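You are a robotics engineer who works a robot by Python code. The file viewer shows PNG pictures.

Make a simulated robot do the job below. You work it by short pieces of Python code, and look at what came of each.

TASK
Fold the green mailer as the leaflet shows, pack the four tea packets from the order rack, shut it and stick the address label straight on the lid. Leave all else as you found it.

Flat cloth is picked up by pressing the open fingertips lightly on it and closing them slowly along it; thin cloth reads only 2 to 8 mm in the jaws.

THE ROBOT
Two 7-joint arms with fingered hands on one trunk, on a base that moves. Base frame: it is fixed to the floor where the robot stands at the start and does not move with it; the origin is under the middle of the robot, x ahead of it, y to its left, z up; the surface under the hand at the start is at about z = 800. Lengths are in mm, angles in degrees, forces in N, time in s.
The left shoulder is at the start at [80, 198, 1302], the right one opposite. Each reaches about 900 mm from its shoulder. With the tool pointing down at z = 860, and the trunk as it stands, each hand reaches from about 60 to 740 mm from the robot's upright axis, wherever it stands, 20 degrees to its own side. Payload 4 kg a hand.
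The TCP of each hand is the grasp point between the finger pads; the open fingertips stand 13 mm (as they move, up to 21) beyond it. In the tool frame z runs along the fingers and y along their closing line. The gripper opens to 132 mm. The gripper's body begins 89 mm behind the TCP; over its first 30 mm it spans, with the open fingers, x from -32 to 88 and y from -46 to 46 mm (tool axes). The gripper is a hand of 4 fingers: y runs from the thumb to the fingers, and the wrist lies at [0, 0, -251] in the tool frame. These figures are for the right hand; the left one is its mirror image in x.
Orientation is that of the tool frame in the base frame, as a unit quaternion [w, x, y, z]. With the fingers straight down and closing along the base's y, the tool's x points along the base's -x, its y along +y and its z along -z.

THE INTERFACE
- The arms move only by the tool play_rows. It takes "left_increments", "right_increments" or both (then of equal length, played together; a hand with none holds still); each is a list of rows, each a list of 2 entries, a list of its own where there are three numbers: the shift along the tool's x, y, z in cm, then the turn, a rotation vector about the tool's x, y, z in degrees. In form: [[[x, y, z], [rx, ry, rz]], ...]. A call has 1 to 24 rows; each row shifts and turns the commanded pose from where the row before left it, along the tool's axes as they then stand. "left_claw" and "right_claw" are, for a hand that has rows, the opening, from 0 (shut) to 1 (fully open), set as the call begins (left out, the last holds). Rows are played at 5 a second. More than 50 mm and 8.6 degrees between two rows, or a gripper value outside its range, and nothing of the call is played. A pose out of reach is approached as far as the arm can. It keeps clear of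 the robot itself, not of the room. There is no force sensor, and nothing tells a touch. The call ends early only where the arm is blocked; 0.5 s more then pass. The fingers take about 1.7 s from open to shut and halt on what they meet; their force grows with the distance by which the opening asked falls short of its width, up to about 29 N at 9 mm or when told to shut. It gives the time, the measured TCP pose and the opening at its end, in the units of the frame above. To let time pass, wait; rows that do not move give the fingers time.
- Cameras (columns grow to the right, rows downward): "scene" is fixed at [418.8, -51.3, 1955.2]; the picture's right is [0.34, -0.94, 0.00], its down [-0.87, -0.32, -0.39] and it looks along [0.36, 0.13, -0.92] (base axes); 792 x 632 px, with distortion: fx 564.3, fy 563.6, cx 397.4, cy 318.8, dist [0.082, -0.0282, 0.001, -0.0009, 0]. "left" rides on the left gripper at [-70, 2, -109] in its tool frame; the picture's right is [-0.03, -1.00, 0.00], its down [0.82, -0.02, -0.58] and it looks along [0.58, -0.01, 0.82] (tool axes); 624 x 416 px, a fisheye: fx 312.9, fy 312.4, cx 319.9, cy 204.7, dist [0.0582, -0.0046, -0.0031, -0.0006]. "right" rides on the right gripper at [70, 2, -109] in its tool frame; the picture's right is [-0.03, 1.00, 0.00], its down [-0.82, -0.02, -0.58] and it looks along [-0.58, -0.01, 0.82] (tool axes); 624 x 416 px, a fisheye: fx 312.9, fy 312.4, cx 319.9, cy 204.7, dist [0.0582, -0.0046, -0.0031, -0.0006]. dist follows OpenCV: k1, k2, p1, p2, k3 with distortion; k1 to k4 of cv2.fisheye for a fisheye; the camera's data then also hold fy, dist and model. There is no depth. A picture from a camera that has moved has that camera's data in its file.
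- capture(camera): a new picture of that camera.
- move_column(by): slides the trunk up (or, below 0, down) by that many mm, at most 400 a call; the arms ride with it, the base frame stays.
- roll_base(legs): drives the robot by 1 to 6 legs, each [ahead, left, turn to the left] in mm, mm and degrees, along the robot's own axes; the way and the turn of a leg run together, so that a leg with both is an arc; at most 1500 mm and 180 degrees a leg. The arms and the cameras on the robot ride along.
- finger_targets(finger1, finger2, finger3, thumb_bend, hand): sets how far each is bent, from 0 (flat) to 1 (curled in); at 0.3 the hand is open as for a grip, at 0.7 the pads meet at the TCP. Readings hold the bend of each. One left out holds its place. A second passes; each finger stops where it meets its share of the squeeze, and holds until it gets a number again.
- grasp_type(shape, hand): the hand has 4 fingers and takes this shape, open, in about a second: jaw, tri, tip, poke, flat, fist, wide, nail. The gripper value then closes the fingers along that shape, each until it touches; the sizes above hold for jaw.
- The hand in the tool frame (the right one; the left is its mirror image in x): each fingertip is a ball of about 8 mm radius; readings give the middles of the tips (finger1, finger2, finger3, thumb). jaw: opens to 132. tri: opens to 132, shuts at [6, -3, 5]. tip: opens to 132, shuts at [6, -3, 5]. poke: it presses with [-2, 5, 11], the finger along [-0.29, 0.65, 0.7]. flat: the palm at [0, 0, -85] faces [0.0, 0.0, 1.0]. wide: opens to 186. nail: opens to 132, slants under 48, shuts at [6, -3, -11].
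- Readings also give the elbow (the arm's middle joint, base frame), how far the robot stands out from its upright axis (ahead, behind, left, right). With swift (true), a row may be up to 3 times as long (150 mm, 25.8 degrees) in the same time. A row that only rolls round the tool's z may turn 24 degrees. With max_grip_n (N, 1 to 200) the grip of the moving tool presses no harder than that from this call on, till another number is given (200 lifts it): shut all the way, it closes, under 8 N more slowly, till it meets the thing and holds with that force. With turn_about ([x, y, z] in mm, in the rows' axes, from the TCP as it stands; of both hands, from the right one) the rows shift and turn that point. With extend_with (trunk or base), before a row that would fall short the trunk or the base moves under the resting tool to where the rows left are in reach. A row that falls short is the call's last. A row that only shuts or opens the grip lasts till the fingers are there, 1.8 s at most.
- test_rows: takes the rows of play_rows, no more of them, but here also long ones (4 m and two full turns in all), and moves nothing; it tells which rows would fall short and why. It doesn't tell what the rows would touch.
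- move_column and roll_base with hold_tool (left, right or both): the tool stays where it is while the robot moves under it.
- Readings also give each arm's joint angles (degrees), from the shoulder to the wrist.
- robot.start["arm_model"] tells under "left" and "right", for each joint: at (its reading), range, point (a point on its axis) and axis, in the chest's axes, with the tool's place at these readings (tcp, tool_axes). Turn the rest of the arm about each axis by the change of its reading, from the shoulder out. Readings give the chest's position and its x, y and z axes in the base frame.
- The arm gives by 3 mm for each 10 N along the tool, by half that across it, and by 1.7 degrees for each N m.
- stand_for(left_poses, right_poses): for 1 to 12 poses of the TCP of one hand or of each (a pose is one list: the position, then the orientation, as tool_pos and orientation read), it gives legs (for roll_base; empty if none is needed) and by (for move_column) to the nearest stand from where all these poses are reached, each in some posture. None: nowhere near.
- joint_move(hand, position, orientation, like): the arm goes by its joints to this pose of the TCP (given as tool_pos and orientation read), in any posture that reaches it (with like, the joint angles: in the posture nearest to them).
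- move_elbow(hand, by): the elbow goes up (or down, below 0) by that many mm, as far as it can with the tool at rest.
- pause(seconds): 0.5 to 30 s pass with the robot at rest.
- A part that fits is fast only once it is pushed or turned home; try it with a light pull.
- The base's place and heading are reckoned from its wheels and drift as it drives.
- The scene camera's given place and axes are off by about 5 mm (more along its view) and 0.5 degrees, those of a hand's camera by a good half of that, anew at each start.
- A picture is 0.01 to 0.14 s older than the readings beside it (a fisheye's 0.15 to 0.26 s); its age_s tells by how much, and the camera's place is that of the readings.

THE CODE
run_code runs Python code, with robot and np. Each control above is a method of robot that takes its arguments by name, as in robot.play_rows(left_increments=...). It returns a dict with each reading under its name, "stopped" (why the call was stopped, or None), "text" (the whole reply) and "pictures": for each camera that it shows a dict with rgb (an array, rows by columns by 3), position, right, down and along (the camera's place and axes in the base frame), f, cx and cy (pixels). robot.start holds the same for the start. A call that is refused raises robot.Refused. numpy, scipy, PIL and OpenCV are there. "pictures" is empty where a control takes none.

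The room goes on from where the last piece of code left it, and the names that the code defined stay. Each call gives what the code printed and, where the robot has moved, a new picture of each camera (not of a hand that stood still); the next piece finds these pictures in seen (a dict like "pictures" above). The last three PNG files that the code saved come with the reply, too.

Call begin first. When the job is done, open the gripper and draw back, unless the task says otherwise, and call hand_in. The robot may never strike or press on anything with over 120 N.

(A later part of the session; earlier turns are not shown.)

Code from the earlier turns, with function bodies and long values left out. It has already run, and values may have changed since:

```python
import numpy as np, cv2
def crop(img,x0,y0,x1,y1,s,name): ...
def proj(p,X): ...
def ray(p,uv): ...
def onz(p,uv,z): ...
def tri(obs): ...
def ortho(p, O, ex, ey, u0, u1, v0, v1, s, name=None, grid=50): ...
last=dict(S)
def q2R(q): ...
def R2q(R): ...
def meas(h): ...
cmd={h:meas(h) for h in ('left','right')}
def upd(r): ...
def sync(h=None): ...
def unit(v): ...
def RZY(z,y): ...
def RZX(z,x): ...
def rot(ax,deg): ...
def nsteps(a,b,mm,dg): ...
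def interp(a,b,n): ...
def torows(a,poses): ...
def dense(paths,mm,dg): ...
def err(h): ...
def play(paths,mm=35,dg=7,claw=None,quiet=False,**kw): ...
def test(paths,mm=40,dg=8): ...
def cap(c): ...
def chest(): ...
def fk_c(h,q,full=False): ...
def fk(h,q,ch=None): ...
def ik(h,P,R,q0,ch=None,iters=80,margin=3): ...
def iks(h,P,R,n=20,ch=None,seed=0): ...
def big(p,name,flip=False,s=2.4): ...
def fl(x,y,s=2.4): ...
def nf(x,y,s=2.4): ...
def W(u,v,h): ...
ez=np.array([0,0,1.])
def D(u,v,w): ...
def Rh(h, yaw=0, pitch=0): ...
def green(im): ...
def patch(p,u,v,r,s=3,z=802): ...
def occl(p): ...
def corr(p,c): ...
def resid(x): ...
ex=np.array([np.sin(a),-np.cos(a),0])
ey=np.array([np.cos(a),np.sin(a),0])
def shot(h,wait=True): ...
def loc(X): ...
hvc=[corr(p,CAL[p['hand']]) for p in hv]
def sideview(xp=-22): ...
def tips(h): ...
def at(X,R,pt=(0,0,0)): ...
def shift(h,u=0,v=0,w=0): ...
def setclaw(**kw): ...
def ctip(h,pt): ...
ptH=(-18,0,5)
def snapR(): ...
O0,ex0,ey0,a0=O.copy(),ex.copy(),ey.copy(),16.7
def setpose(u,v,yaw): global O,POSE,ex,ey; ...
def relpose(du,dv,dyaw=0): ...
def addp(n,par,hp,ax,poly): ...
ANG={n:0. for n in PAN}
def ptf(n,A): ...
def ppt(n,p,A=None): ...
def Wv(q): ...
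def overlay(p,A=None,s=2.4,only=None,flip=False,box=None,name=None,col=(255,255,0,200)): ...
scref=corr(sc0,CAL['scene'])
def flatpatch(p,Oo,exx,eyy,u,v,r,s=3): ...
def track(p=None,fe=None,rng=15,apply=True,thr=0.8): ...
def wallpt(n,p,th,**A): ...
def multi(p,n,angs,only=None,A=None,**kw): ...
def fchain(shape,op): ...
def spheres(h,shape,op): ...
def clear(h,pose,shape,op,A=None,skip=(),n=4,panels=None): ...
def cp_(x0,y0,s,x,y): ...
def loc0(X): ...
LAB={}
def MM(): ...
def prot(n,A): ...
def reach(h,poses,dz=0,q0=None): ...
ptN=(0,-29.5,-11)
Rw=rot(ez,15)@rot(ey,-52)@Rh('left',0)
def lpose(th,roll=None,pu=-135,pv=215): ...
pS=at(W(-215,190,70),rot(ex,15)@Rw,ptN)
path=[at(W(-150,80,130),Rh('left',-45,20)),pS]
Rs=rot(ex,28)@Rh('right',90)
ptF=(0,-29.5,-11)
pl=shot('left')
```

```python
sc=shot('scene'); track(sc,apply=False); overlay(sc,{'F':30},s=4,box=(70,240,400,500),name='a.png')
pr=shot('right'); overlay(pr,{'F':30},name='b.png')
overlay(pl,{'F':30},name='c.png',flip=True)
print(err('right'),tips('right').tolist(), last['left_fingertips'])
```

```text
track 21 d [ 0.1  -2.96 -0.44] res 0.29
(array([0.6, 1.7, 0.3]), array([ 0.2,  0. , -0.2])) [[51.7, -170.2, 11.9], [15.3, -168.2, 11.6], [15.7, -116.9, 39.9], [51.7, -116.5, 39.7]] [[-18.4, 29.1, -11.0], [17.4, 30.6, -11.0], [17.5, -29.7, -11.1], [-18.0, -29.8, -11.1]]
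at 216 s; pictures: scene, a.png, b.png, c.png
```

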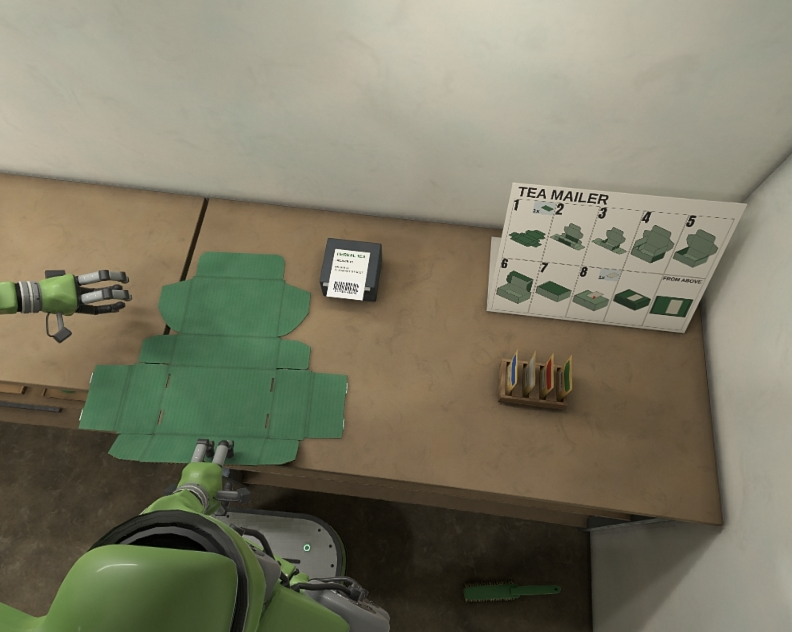

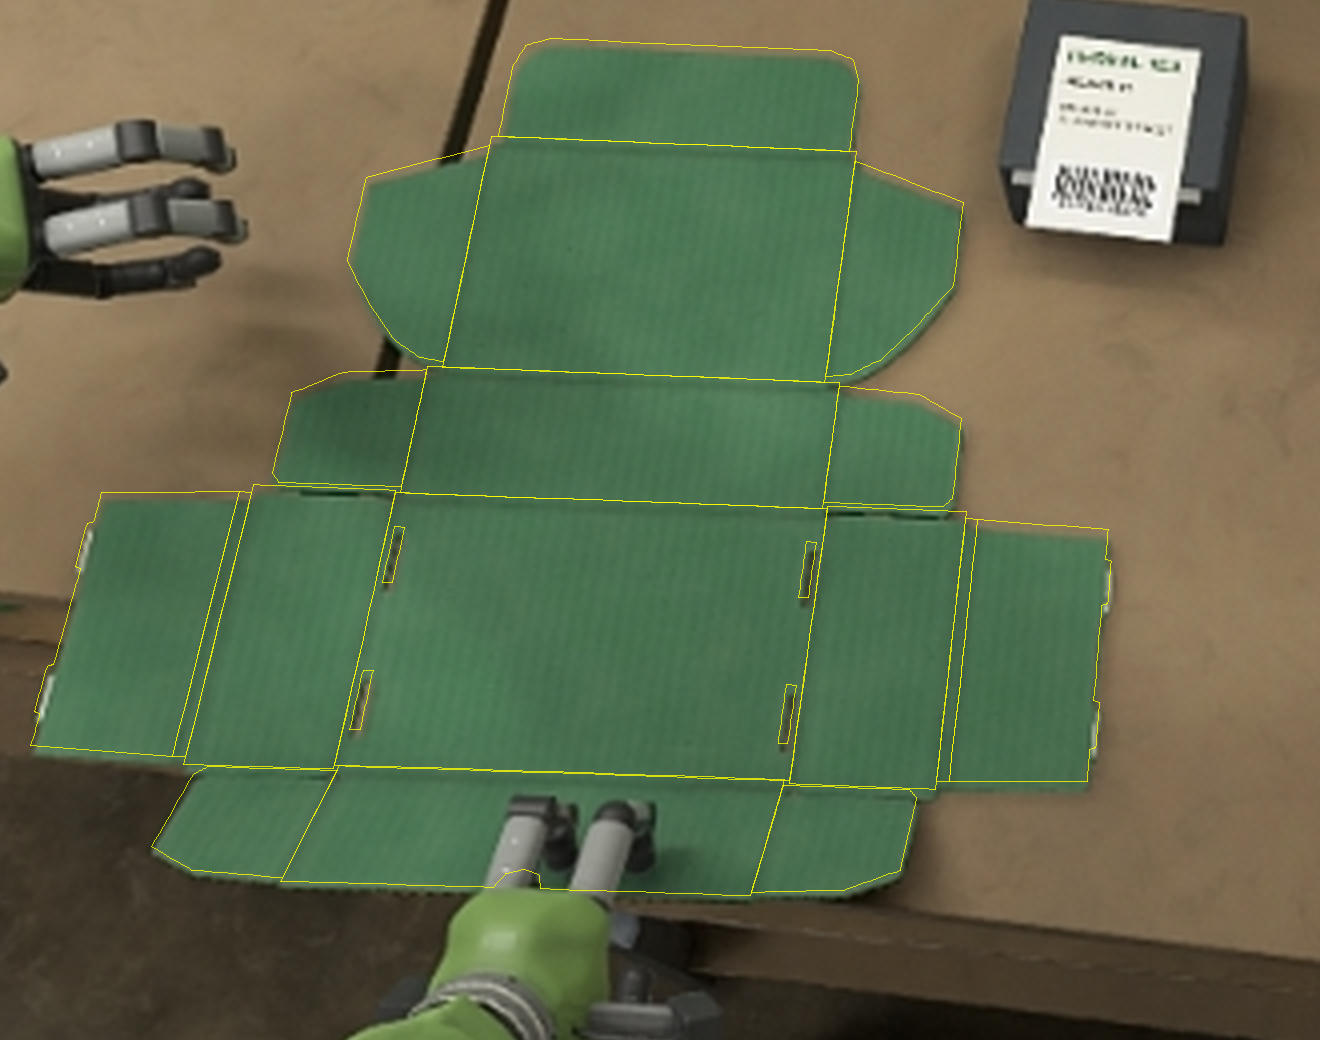

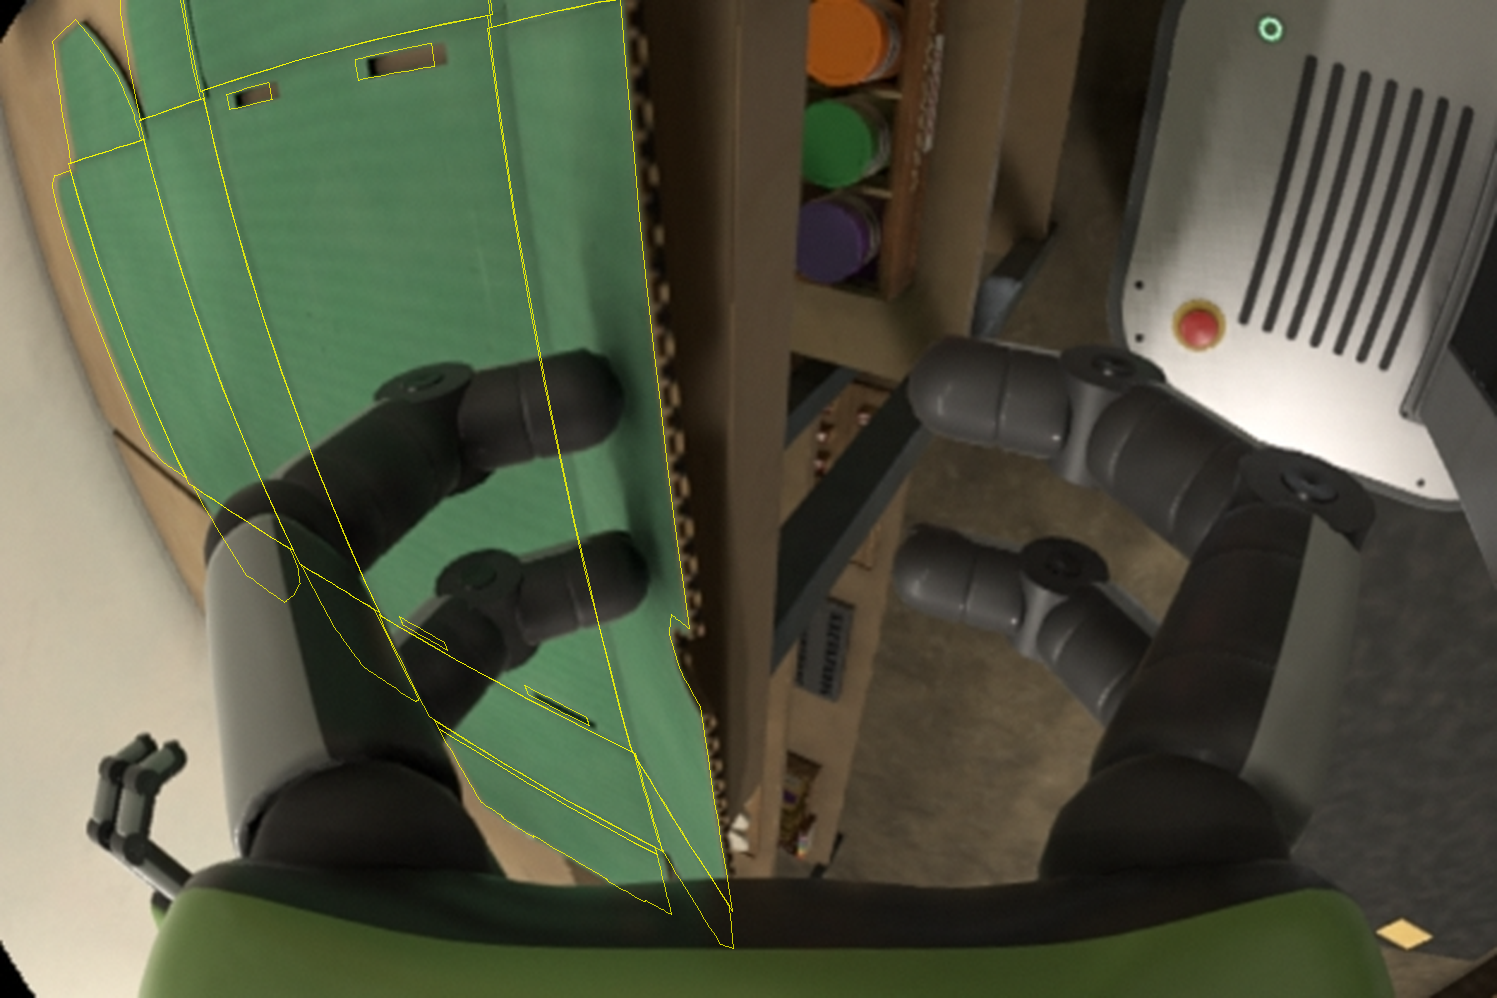

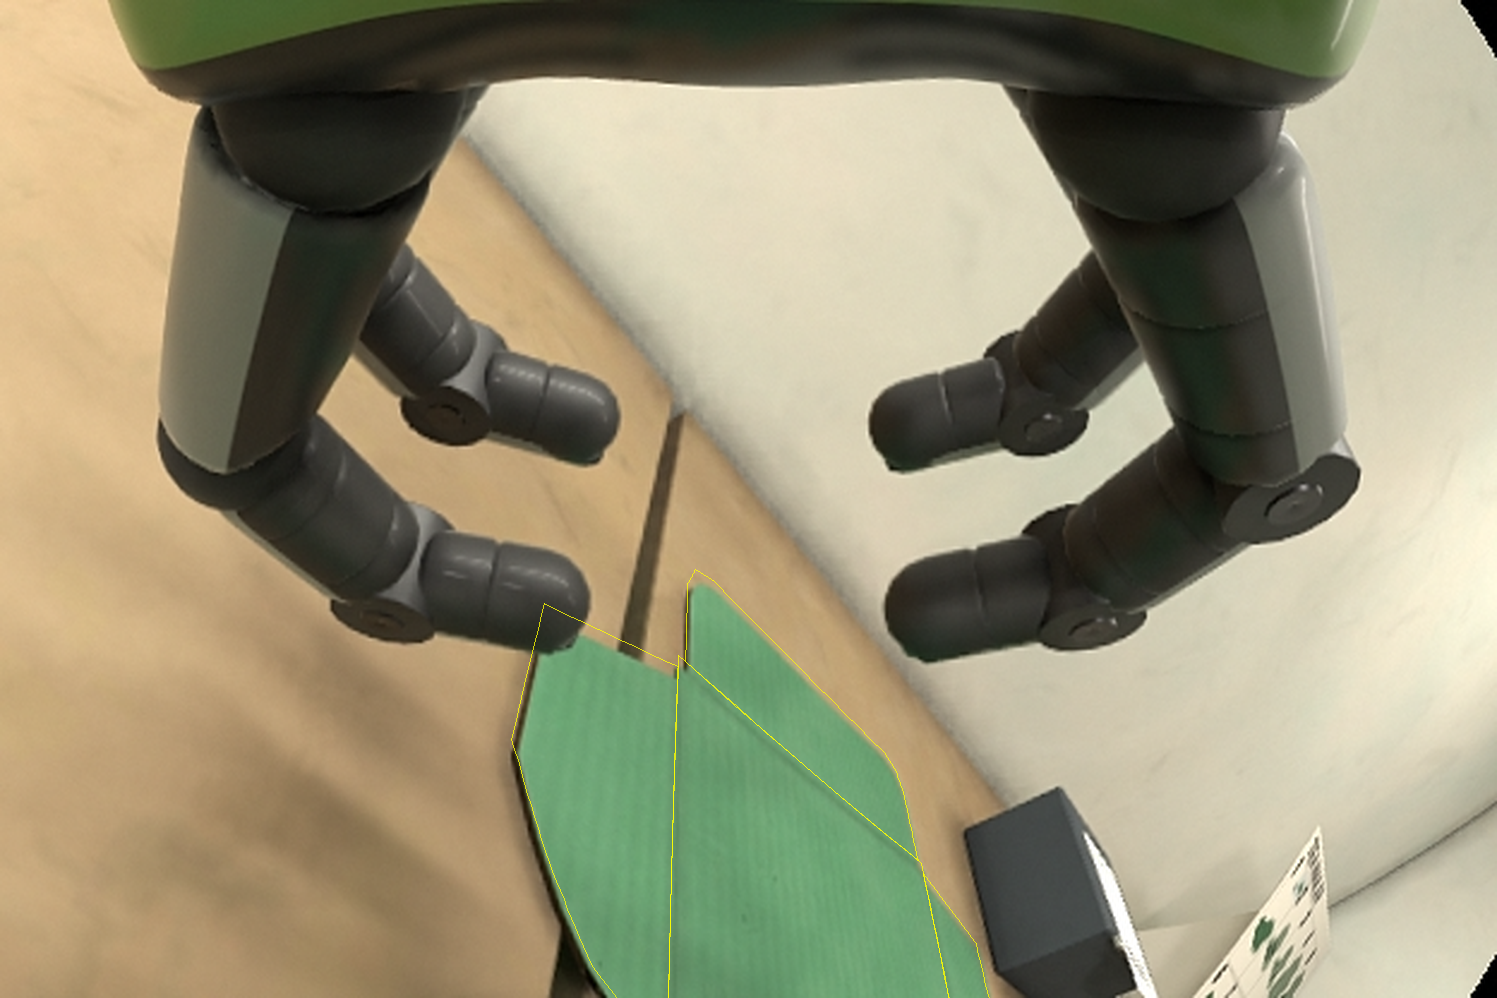

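```python
track(sc)
play({'right':[at(wallpt('F',(35,-128,11),th),Rs,ptF) for th in (35,45,55,65,75)]},mm=6)
pr=shot('right'); multi(pr,'F',[30,40,50,60],name='a.png')
upd(robot.pause(seconds=5)); pr=shot('right'); multi(pr,'F',[30,40,50,60],name='b.png')
```

```text
track 21 d [ 0.1  -2.96 -0.44] res 0.29
right at [502.8 339.6 834.8] err [ 0.5 -0.9  0.2] [ 0.1  0.2 -0. ] open 42.9
at 224 s; pictures: scene, right, a.png, b.png
```

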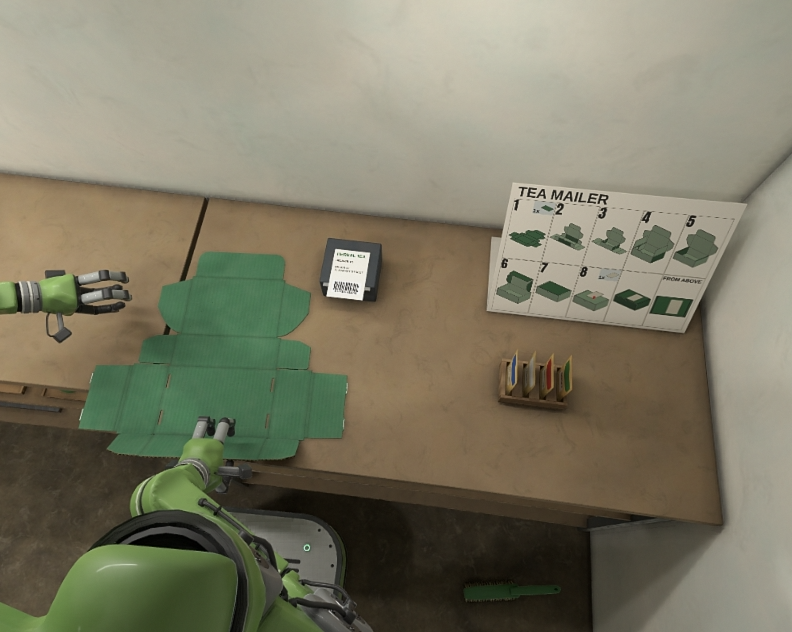

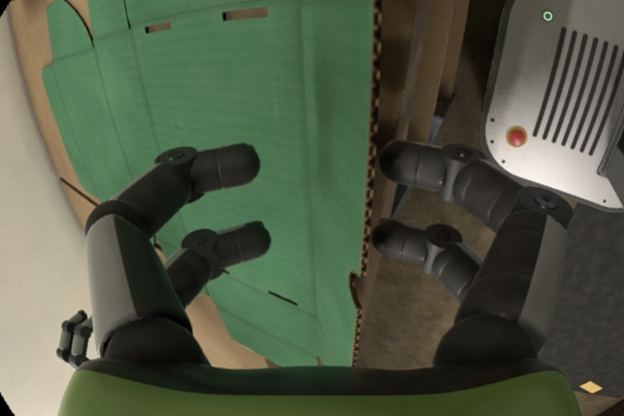

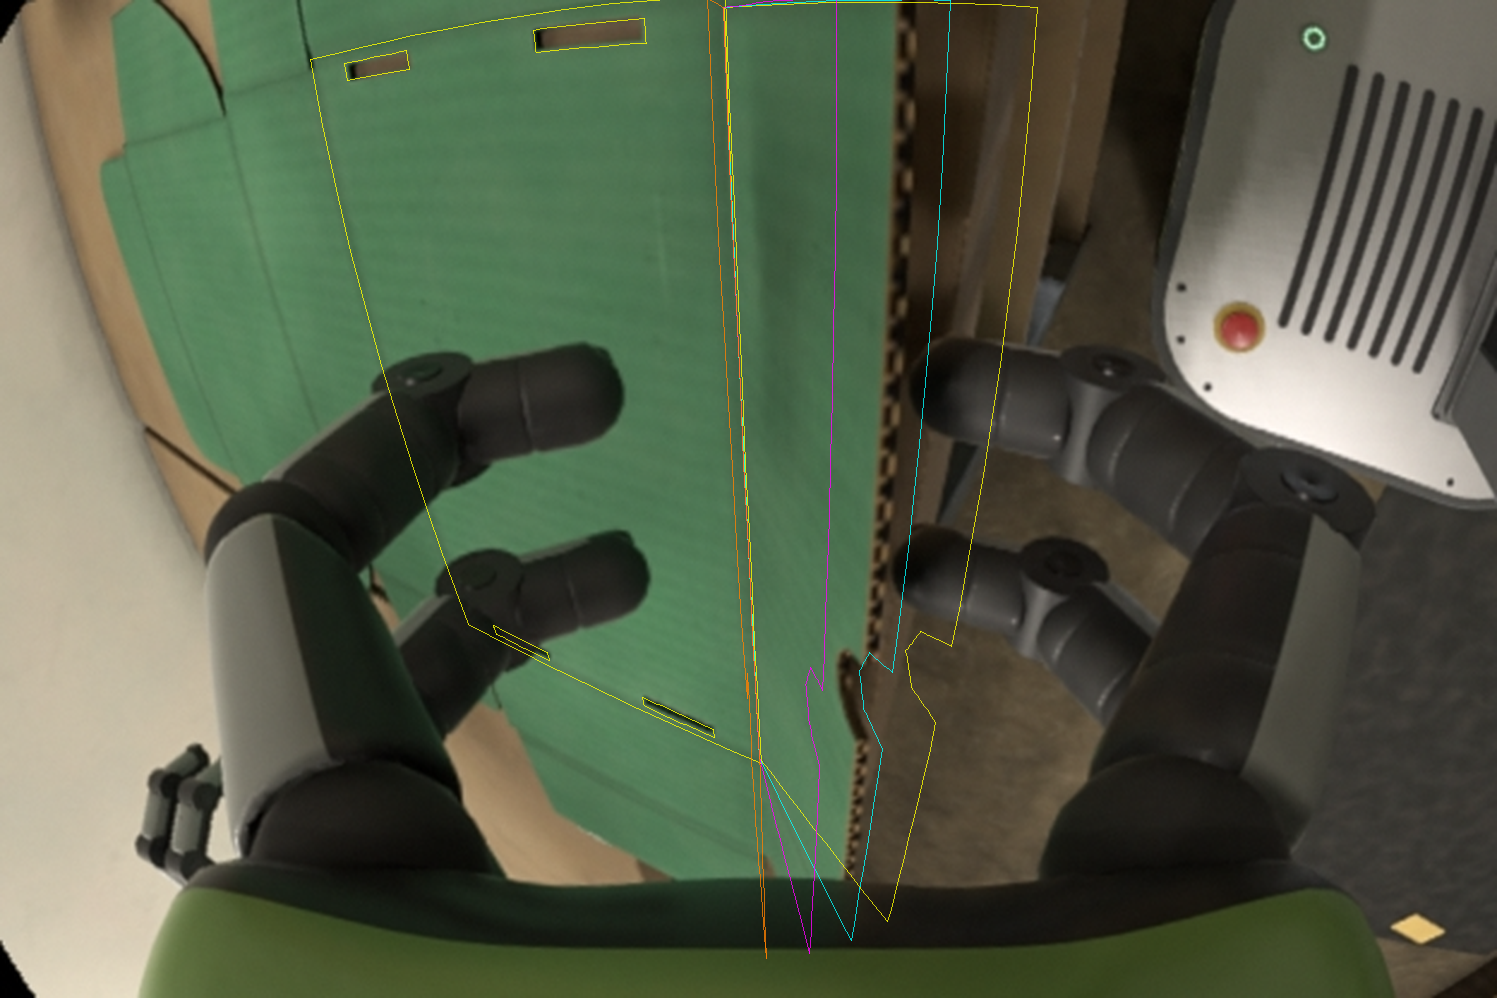

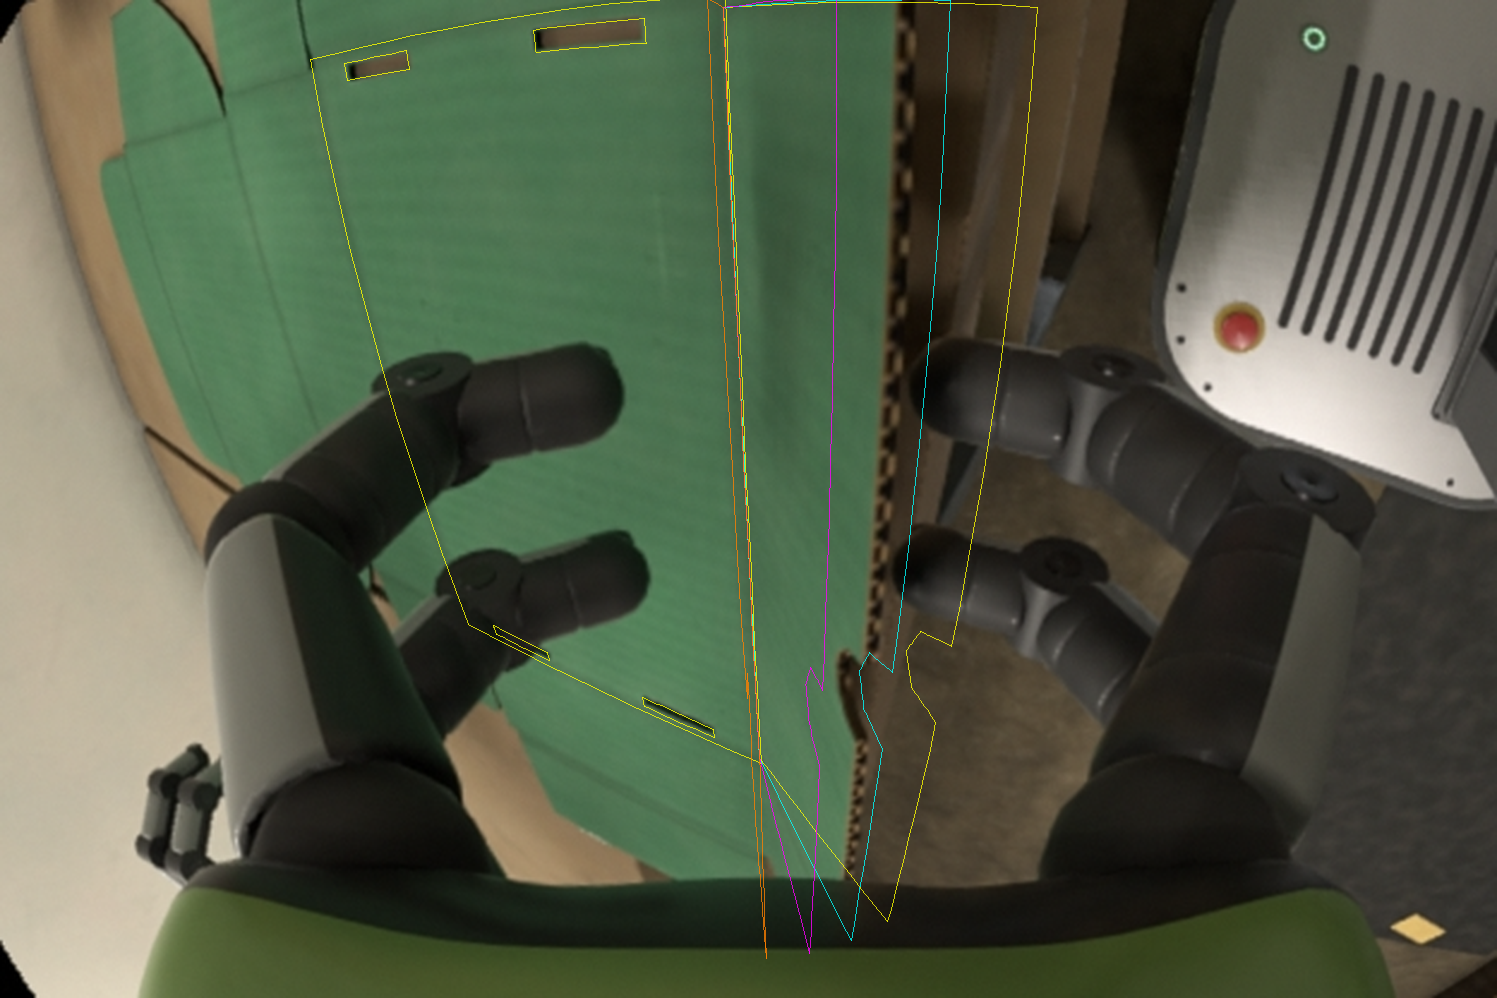

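```python
ANG['F']=45
RH=Rh('left',-90,45)
pH=at(W(-80,116,9),RH,ptH)
def basept(p,thb):  # point in mailer coordinates, turned up about the back crease
    hp=np.array([0,71.5,1]); return Wv(rot([-1,0,0],thb)@(np.array(p,float)-hp)+hp)
def pinchpose(thb,thf,lean,u=-35):
    return at(basept(ppt('F',(u,-131,1),{'F':thf}),thb),rot(ey,12)@rot(ex,lean)@Rh('right',90),(0,0,5))
seq=[(b,np.interp(b,[0,60],[50,38]),np.interp(b,[0,60],[38,15])) for b in range(0,66,5)]
ppath=[pinchpose(*s) for s in seq]
for r in reach('right',ppath[::3]): print(r)
for r in reach('left',[pH]): print(r, loc(fk('left',r[1])[2][3:6]).tolist())
print(clear('left',pH,'jaw',0))
print(test({'right':[shift('right',0,-20,40)]+ppath,'left':[at(W(-110,116,60),RH,ptH)]+[pH]*len(ppath)}))
```

```text
(0.0, [-75, -38, 30, 100, 121, 84, 57])
(0.3, [-66, -40, 37, 104, 129, 92, 40])
(0.0, [-56, -39, 45, 104, 134, 103, 22])
(0.0, [-46, -33, 52, 98, 136, 115, 5])
(0.2, [-38, -25, 58, 86, 136, 126, -8])
(0.0, [11, 5, 30, 44, 79, -107, -159]) [[-205.1, -174.3, 294.7], [-218.0, -86.1, 241.1], [-247.1, 115.6, 202.3]]
[(-1.0, 'f1tip-B'), (-1.0, 'thtip-B'), (1.0, 'f1tip-table'), (1.0, 'thtip-table')]
every row is in reach
left fingertips at the last pose, as now bent (base frame): [[642.0, 515.0, 821.0], [648.0, 491.0, 847.0], [706.0, 509.0, 847.0], [698.0, 533.0, 821.0]]
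right fingertips at the last pose, as now bent (base frame): [[572.0, 416.0, 992.0], [562.0, 450.0, 1000.0], [618.0, 464.0, 1015.0], [628.0, 429.0, 1007.0]]
at 224 s; pictures: scene
```

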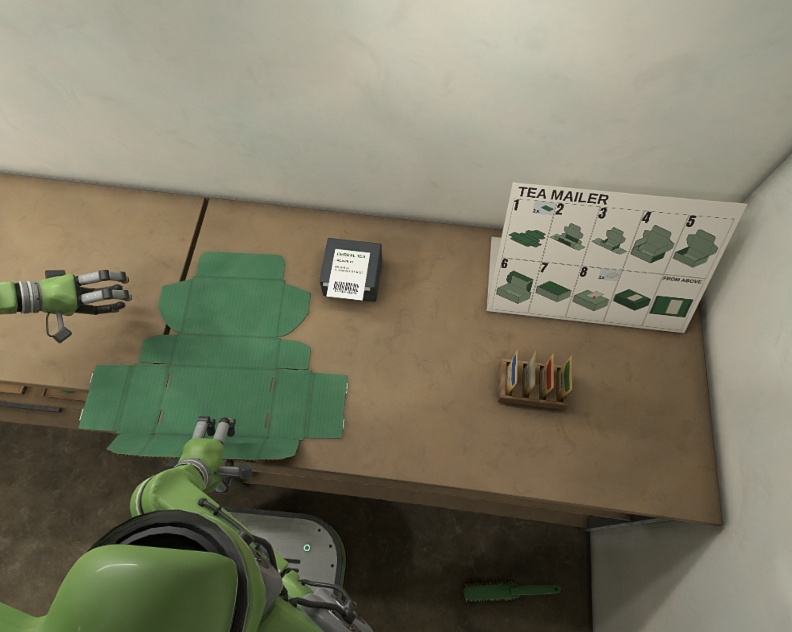

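```python
def pinchpose(thb,thf,lean,u=-35):
    return at(basept(ppt('F',(u,-131,1),{'F':thf}),thb),rot(ex,lean)@Rh('right',90),(0,0,5))
def back(pose,d): return (pose[0]-pose[1][:,2]*d,pose[1])
p0=pinchpose(0,45,40)
play({'right':[back(cmd['right'],70),back(p0,90)],'left':[at(W(-200,170,110),Rw,ptN),at(W(-120,116,90),RH,ptH)]},quiet=True)
upd(robot.grasp_type(shape='jaw',hand='right')); upd(robot.grasp_type(shape='jaw',hand='left'))
setclaw(left=0,right=0.22); upd(robot.pause(seconds=0.5))
play({'left':[at(W(-80,116,25),RH,ptH)]},quiet=True)
play({'left':[at(W(-80,116,8.5),RH,ptH)]},mm=5); print(tips('left').tolist(),loc(last['left_elbow']))
print(clear('right',p0,'jaw',29))
play({'right':[p0]},mm=15)
pr=shot('right'); overlay(pr,name='a.png')
```

```text
left at [675.5 503.9 829.6] err [ 0.8 -1.   4.8] [-0.2 -0.1 -0. ] open 0.0
[[-79.3, 111.4, 13.7], [-52.9, 111.8, 38.2], [-53.6, 120.6, 38.9], [-79.5, 120.1, 14.4]] [-209.  -181.8  293.3]
[(12.5, 'f1tip-F'), (12.5, 'f2tip-F'), (12.5, 'f3tip-F'), (12.5, 'thtip-F')]
right at [463.4 402.2 846.6] err [ 0.4  0.5 -0.3] [-0.2  0.1  0.4] open 28.3
at 240 s; pictures: scene, right, left, a.png
```

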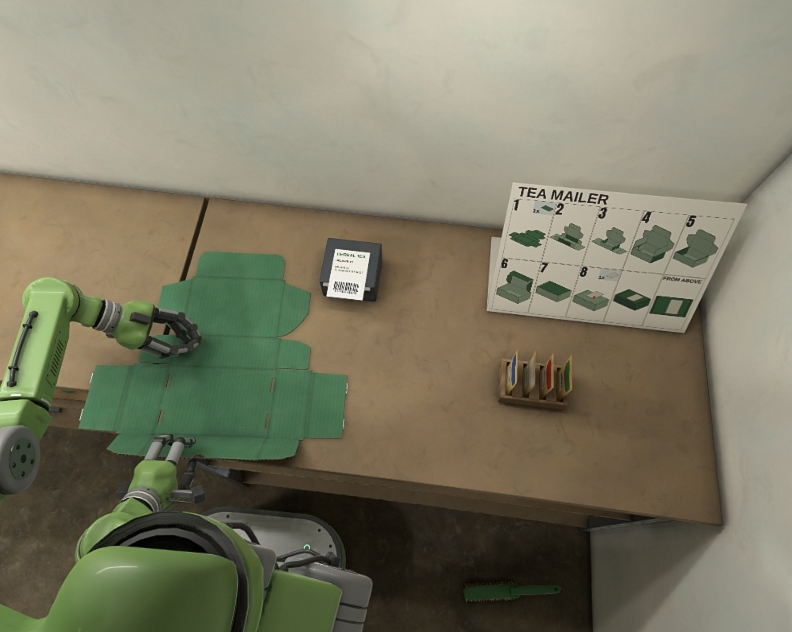

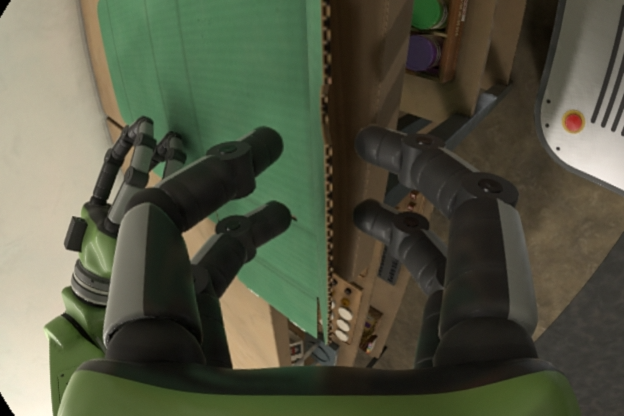

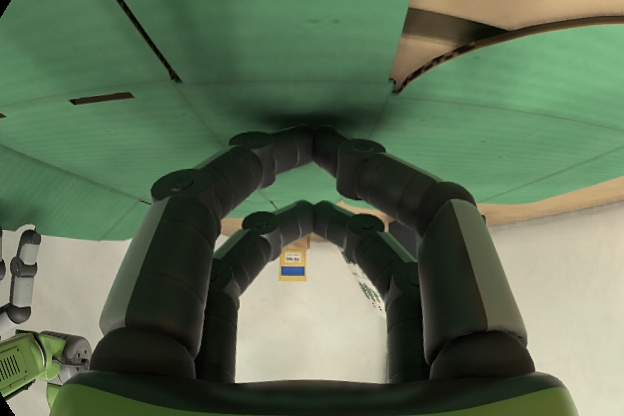

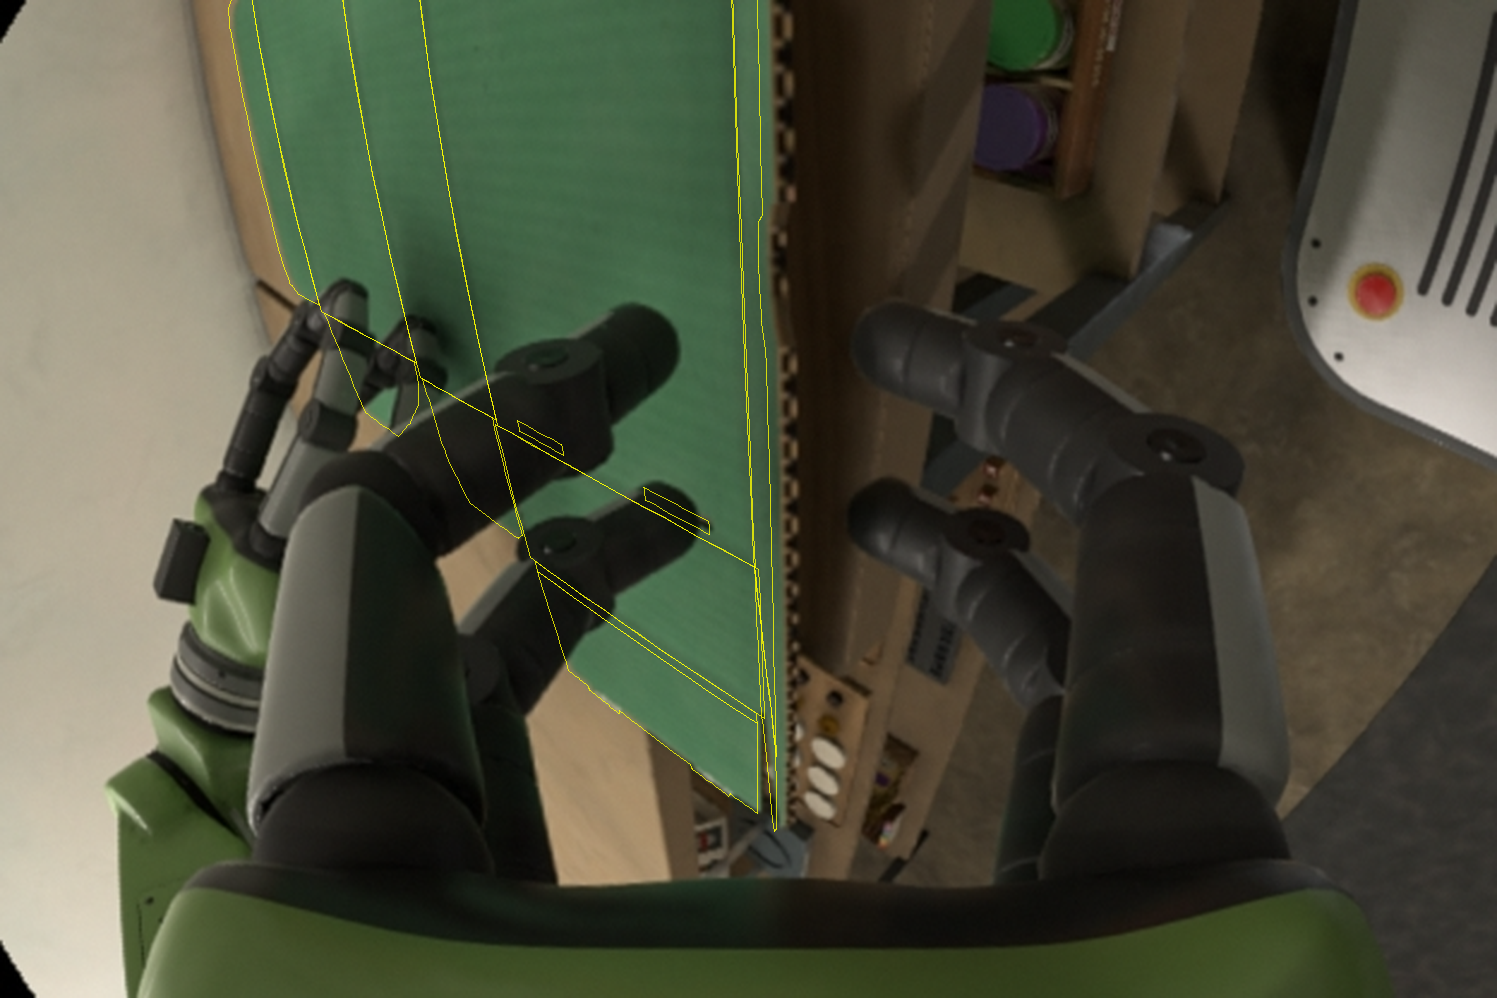

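```python
setclaw(right=0); print(last['right_opening'],last['right_fingertips'])
seq=[(b,np.interp(b,[0,60],[45,38]),np.interp(b,[0,60],[40,15])) for b in range(0,66,3)]
play({'right':[pinchpose(*s) for s in seq[:11]]},mm=12)
print(last['right_opening'],err('left'))
```

```text
0.0 [[17.6, 9.2, 5.1], [-17.8, 9.1, 4.9], [-18.2, -6.0, 6.1], [18.3, -6.0, 5.4]]
right at [504.2 413.5 931.3] err [-0.1 -1.1 -2.1] [0.1 0.  0.2] open 0.0
0.0 (array([3. , 0.4, 6.8]), array([-0.2, -0.2,  0.1]))
at 244 s; pictures: scene, right
```

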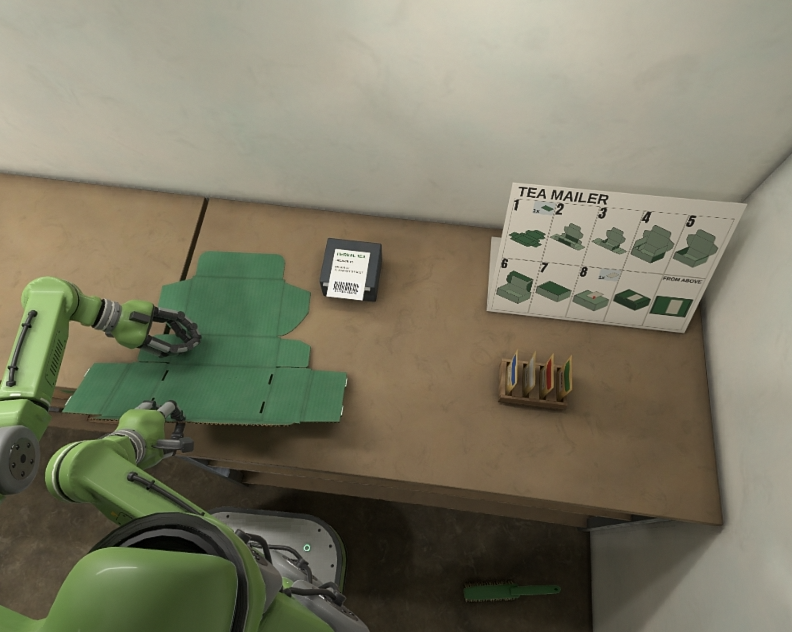

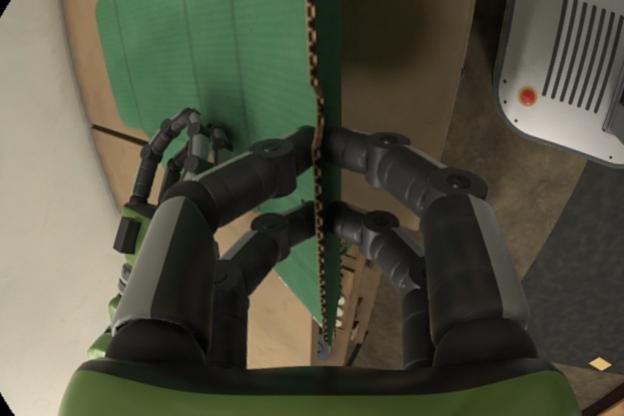

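```python
play({'right':[pinchpose(*s) for s in seq[11:18]]},mm=12)
print(last['right_opening'],err('left'))
pl=shot('left'); big(pl,'a.png',True)
sc=shot('scene'); crop(sc['rgb'],0,230,400,520,3.5,'b.png')
```

```text
right at [553.7 430.4 976.4] err [-1.7 -0.   0. ] [-0.2  0.6  0.1] open 0.0
0.0 (array([2.8, 0.1, 5.3]), array([-0.3, -0.3,  0.1]))
at 246 s; pictures: scene, right, a.png, b.png
```

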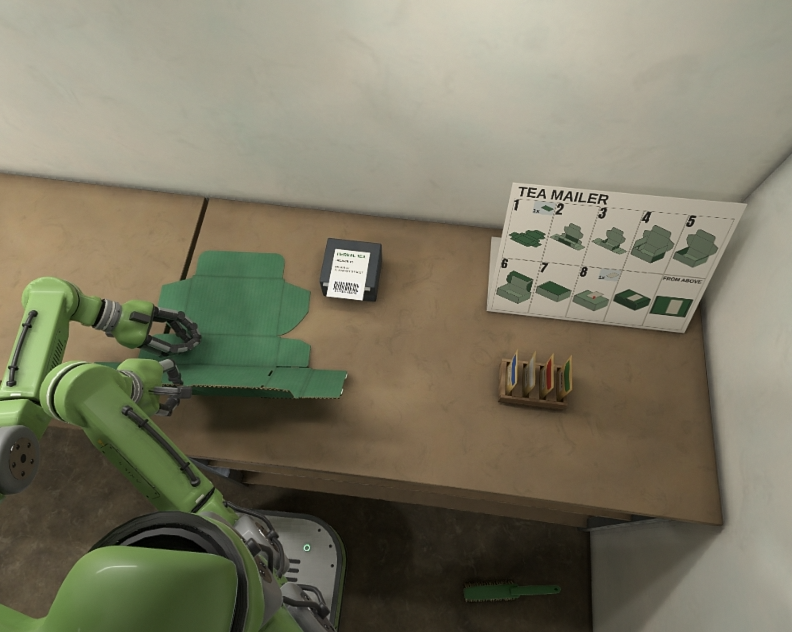

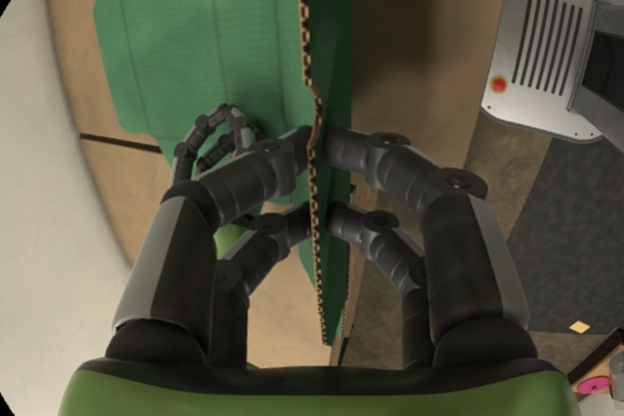

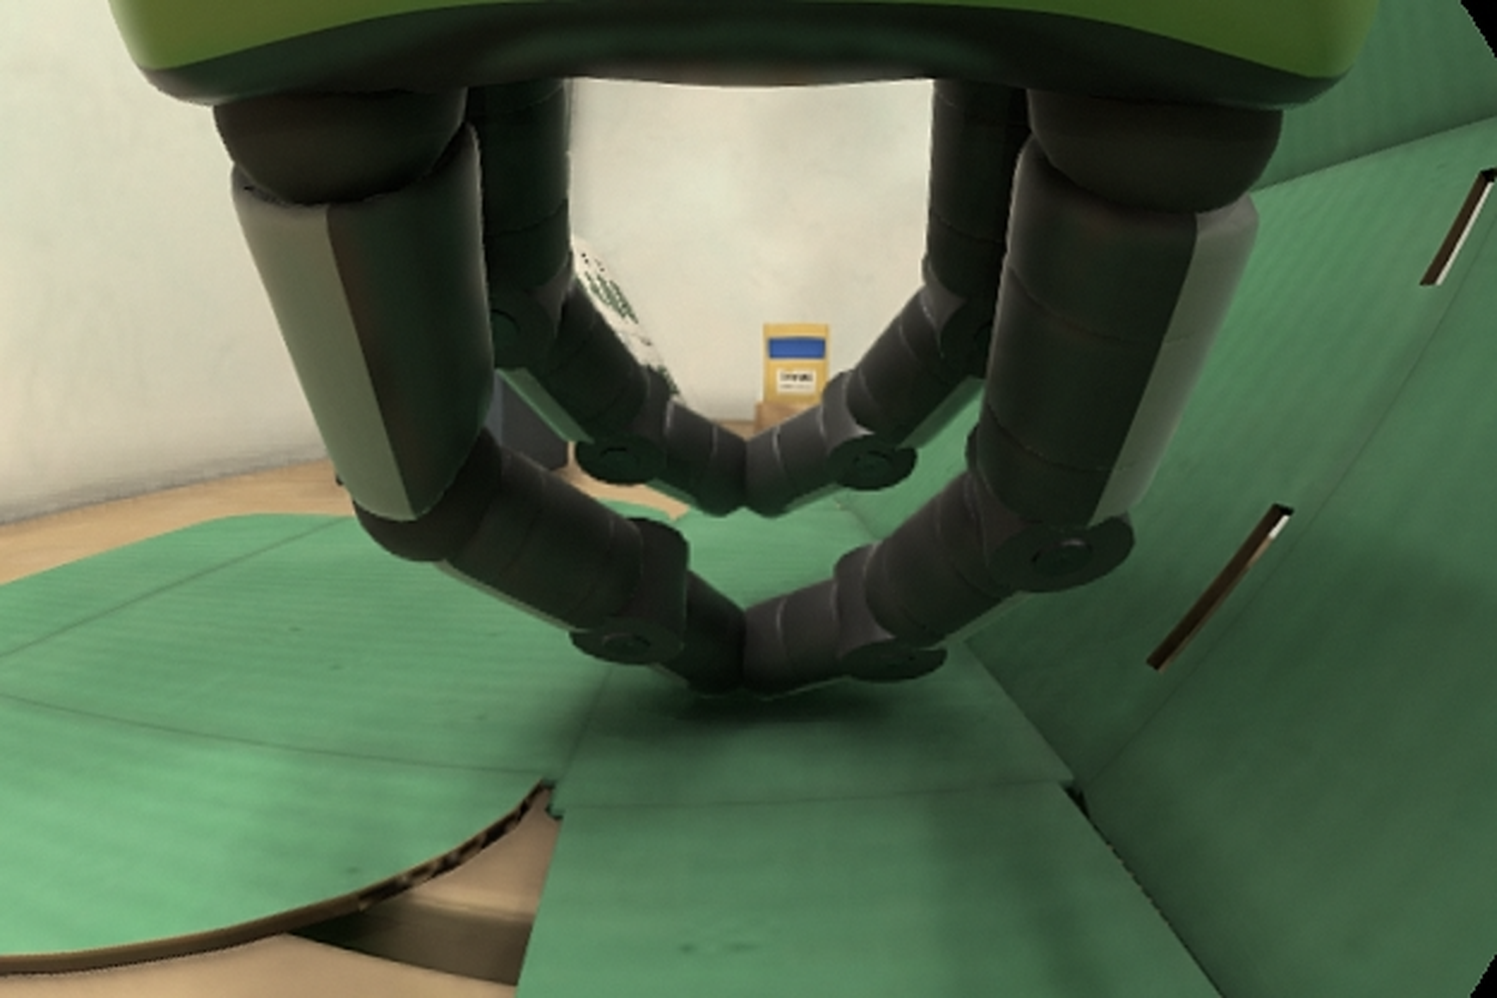

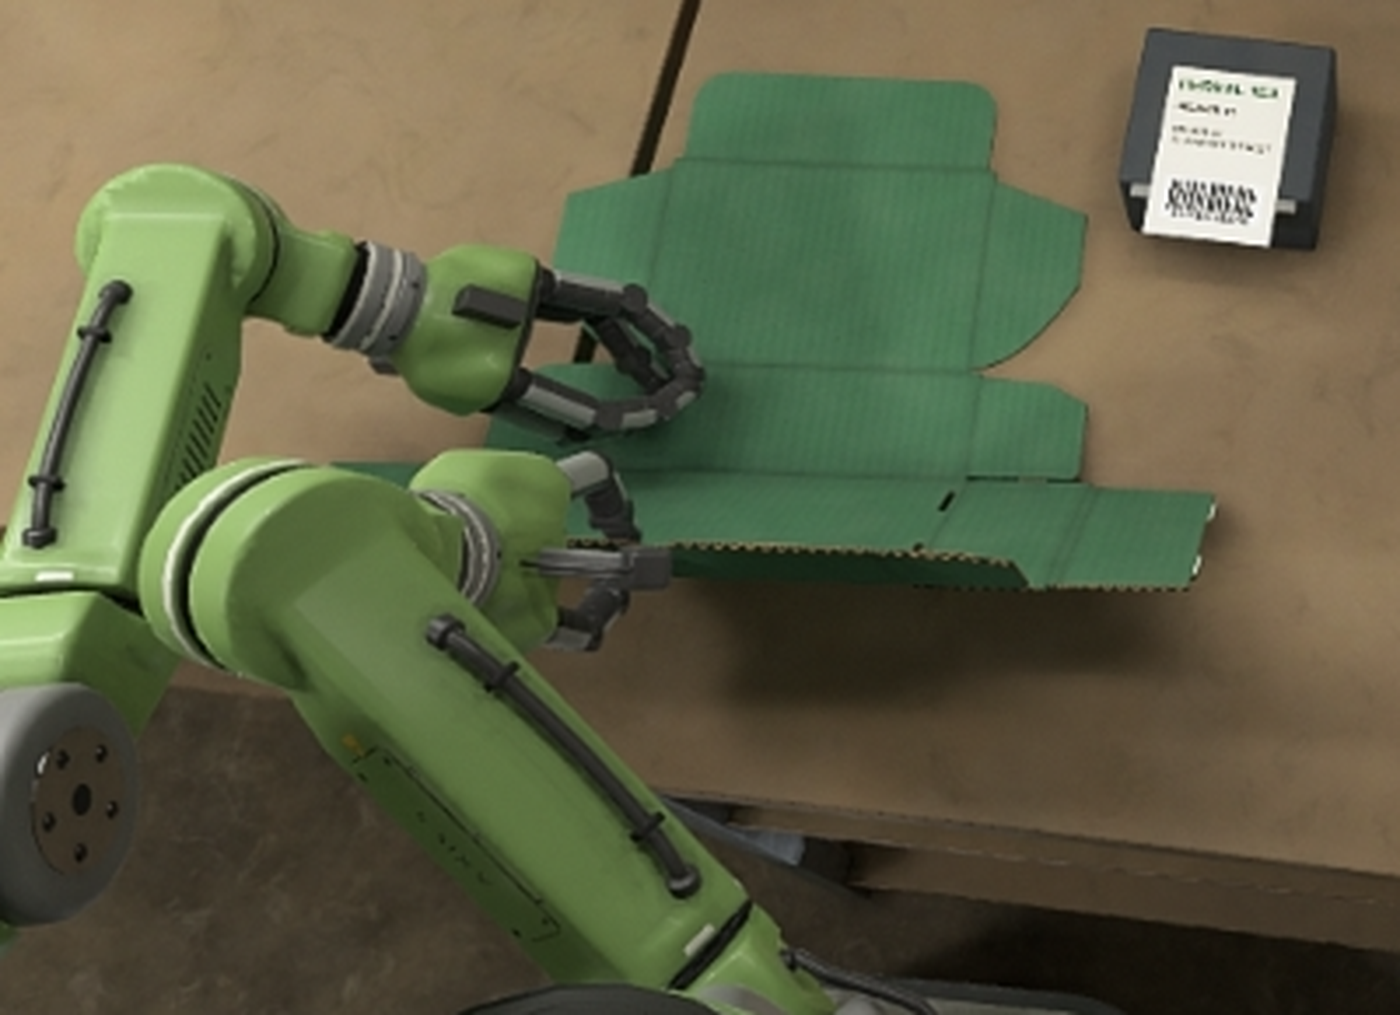

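```python
seq=[(b,np.interp(b,[0,60],[45,38]),np.interp(b,[0,60],[40,15])) for b in range(0,70,3)]
play({'right':[pinchpose(*s) for s in seq[18:23]]},mm=10)
print(err('left')); pr=shot('right'); big(pr,'b.png')
play({'right':[pinchpose(*s) for s in seq[21:12:-1]]},mm=12)
play({'left':[shift('left',-10,0,25),at(W(-230,150,100),RH,ptH),at(W(-270,150,120),RH,ptH)]})
play({'right':[pinchpose(*s) for s in seq[12::-1]]},mm=12)
pl=shot('left'); multi(pl,'B',[20,30,40,50],only=['B','lid','WL','BL'],name='a.png',flip=True)
```

```text
right at [599.2 445.6 997.3] err [-0.6  1.4  3.1] [0.1 0.4 0.1] open 0.0
(array([1.6, 0.6, 5.5]), array([-0.2, -0.4,  0.2]))
right at [524.7 420.  956. ] err [ 0.4 -0.8  1.9] [-0.2 -0.1  0.2] open 0.0
left at [649.8 695.7 935.5] err [-1.  -0.8 -0.8] [-0.3 -0.   0.2] open 0.0
right at [463.1 402.4 847.5] err [0.1 0.7 0.6] [-0.1 -0.2 -0.2] open 0.0
at 257 s; pictures: scene, right, left, b.png, a.png
```

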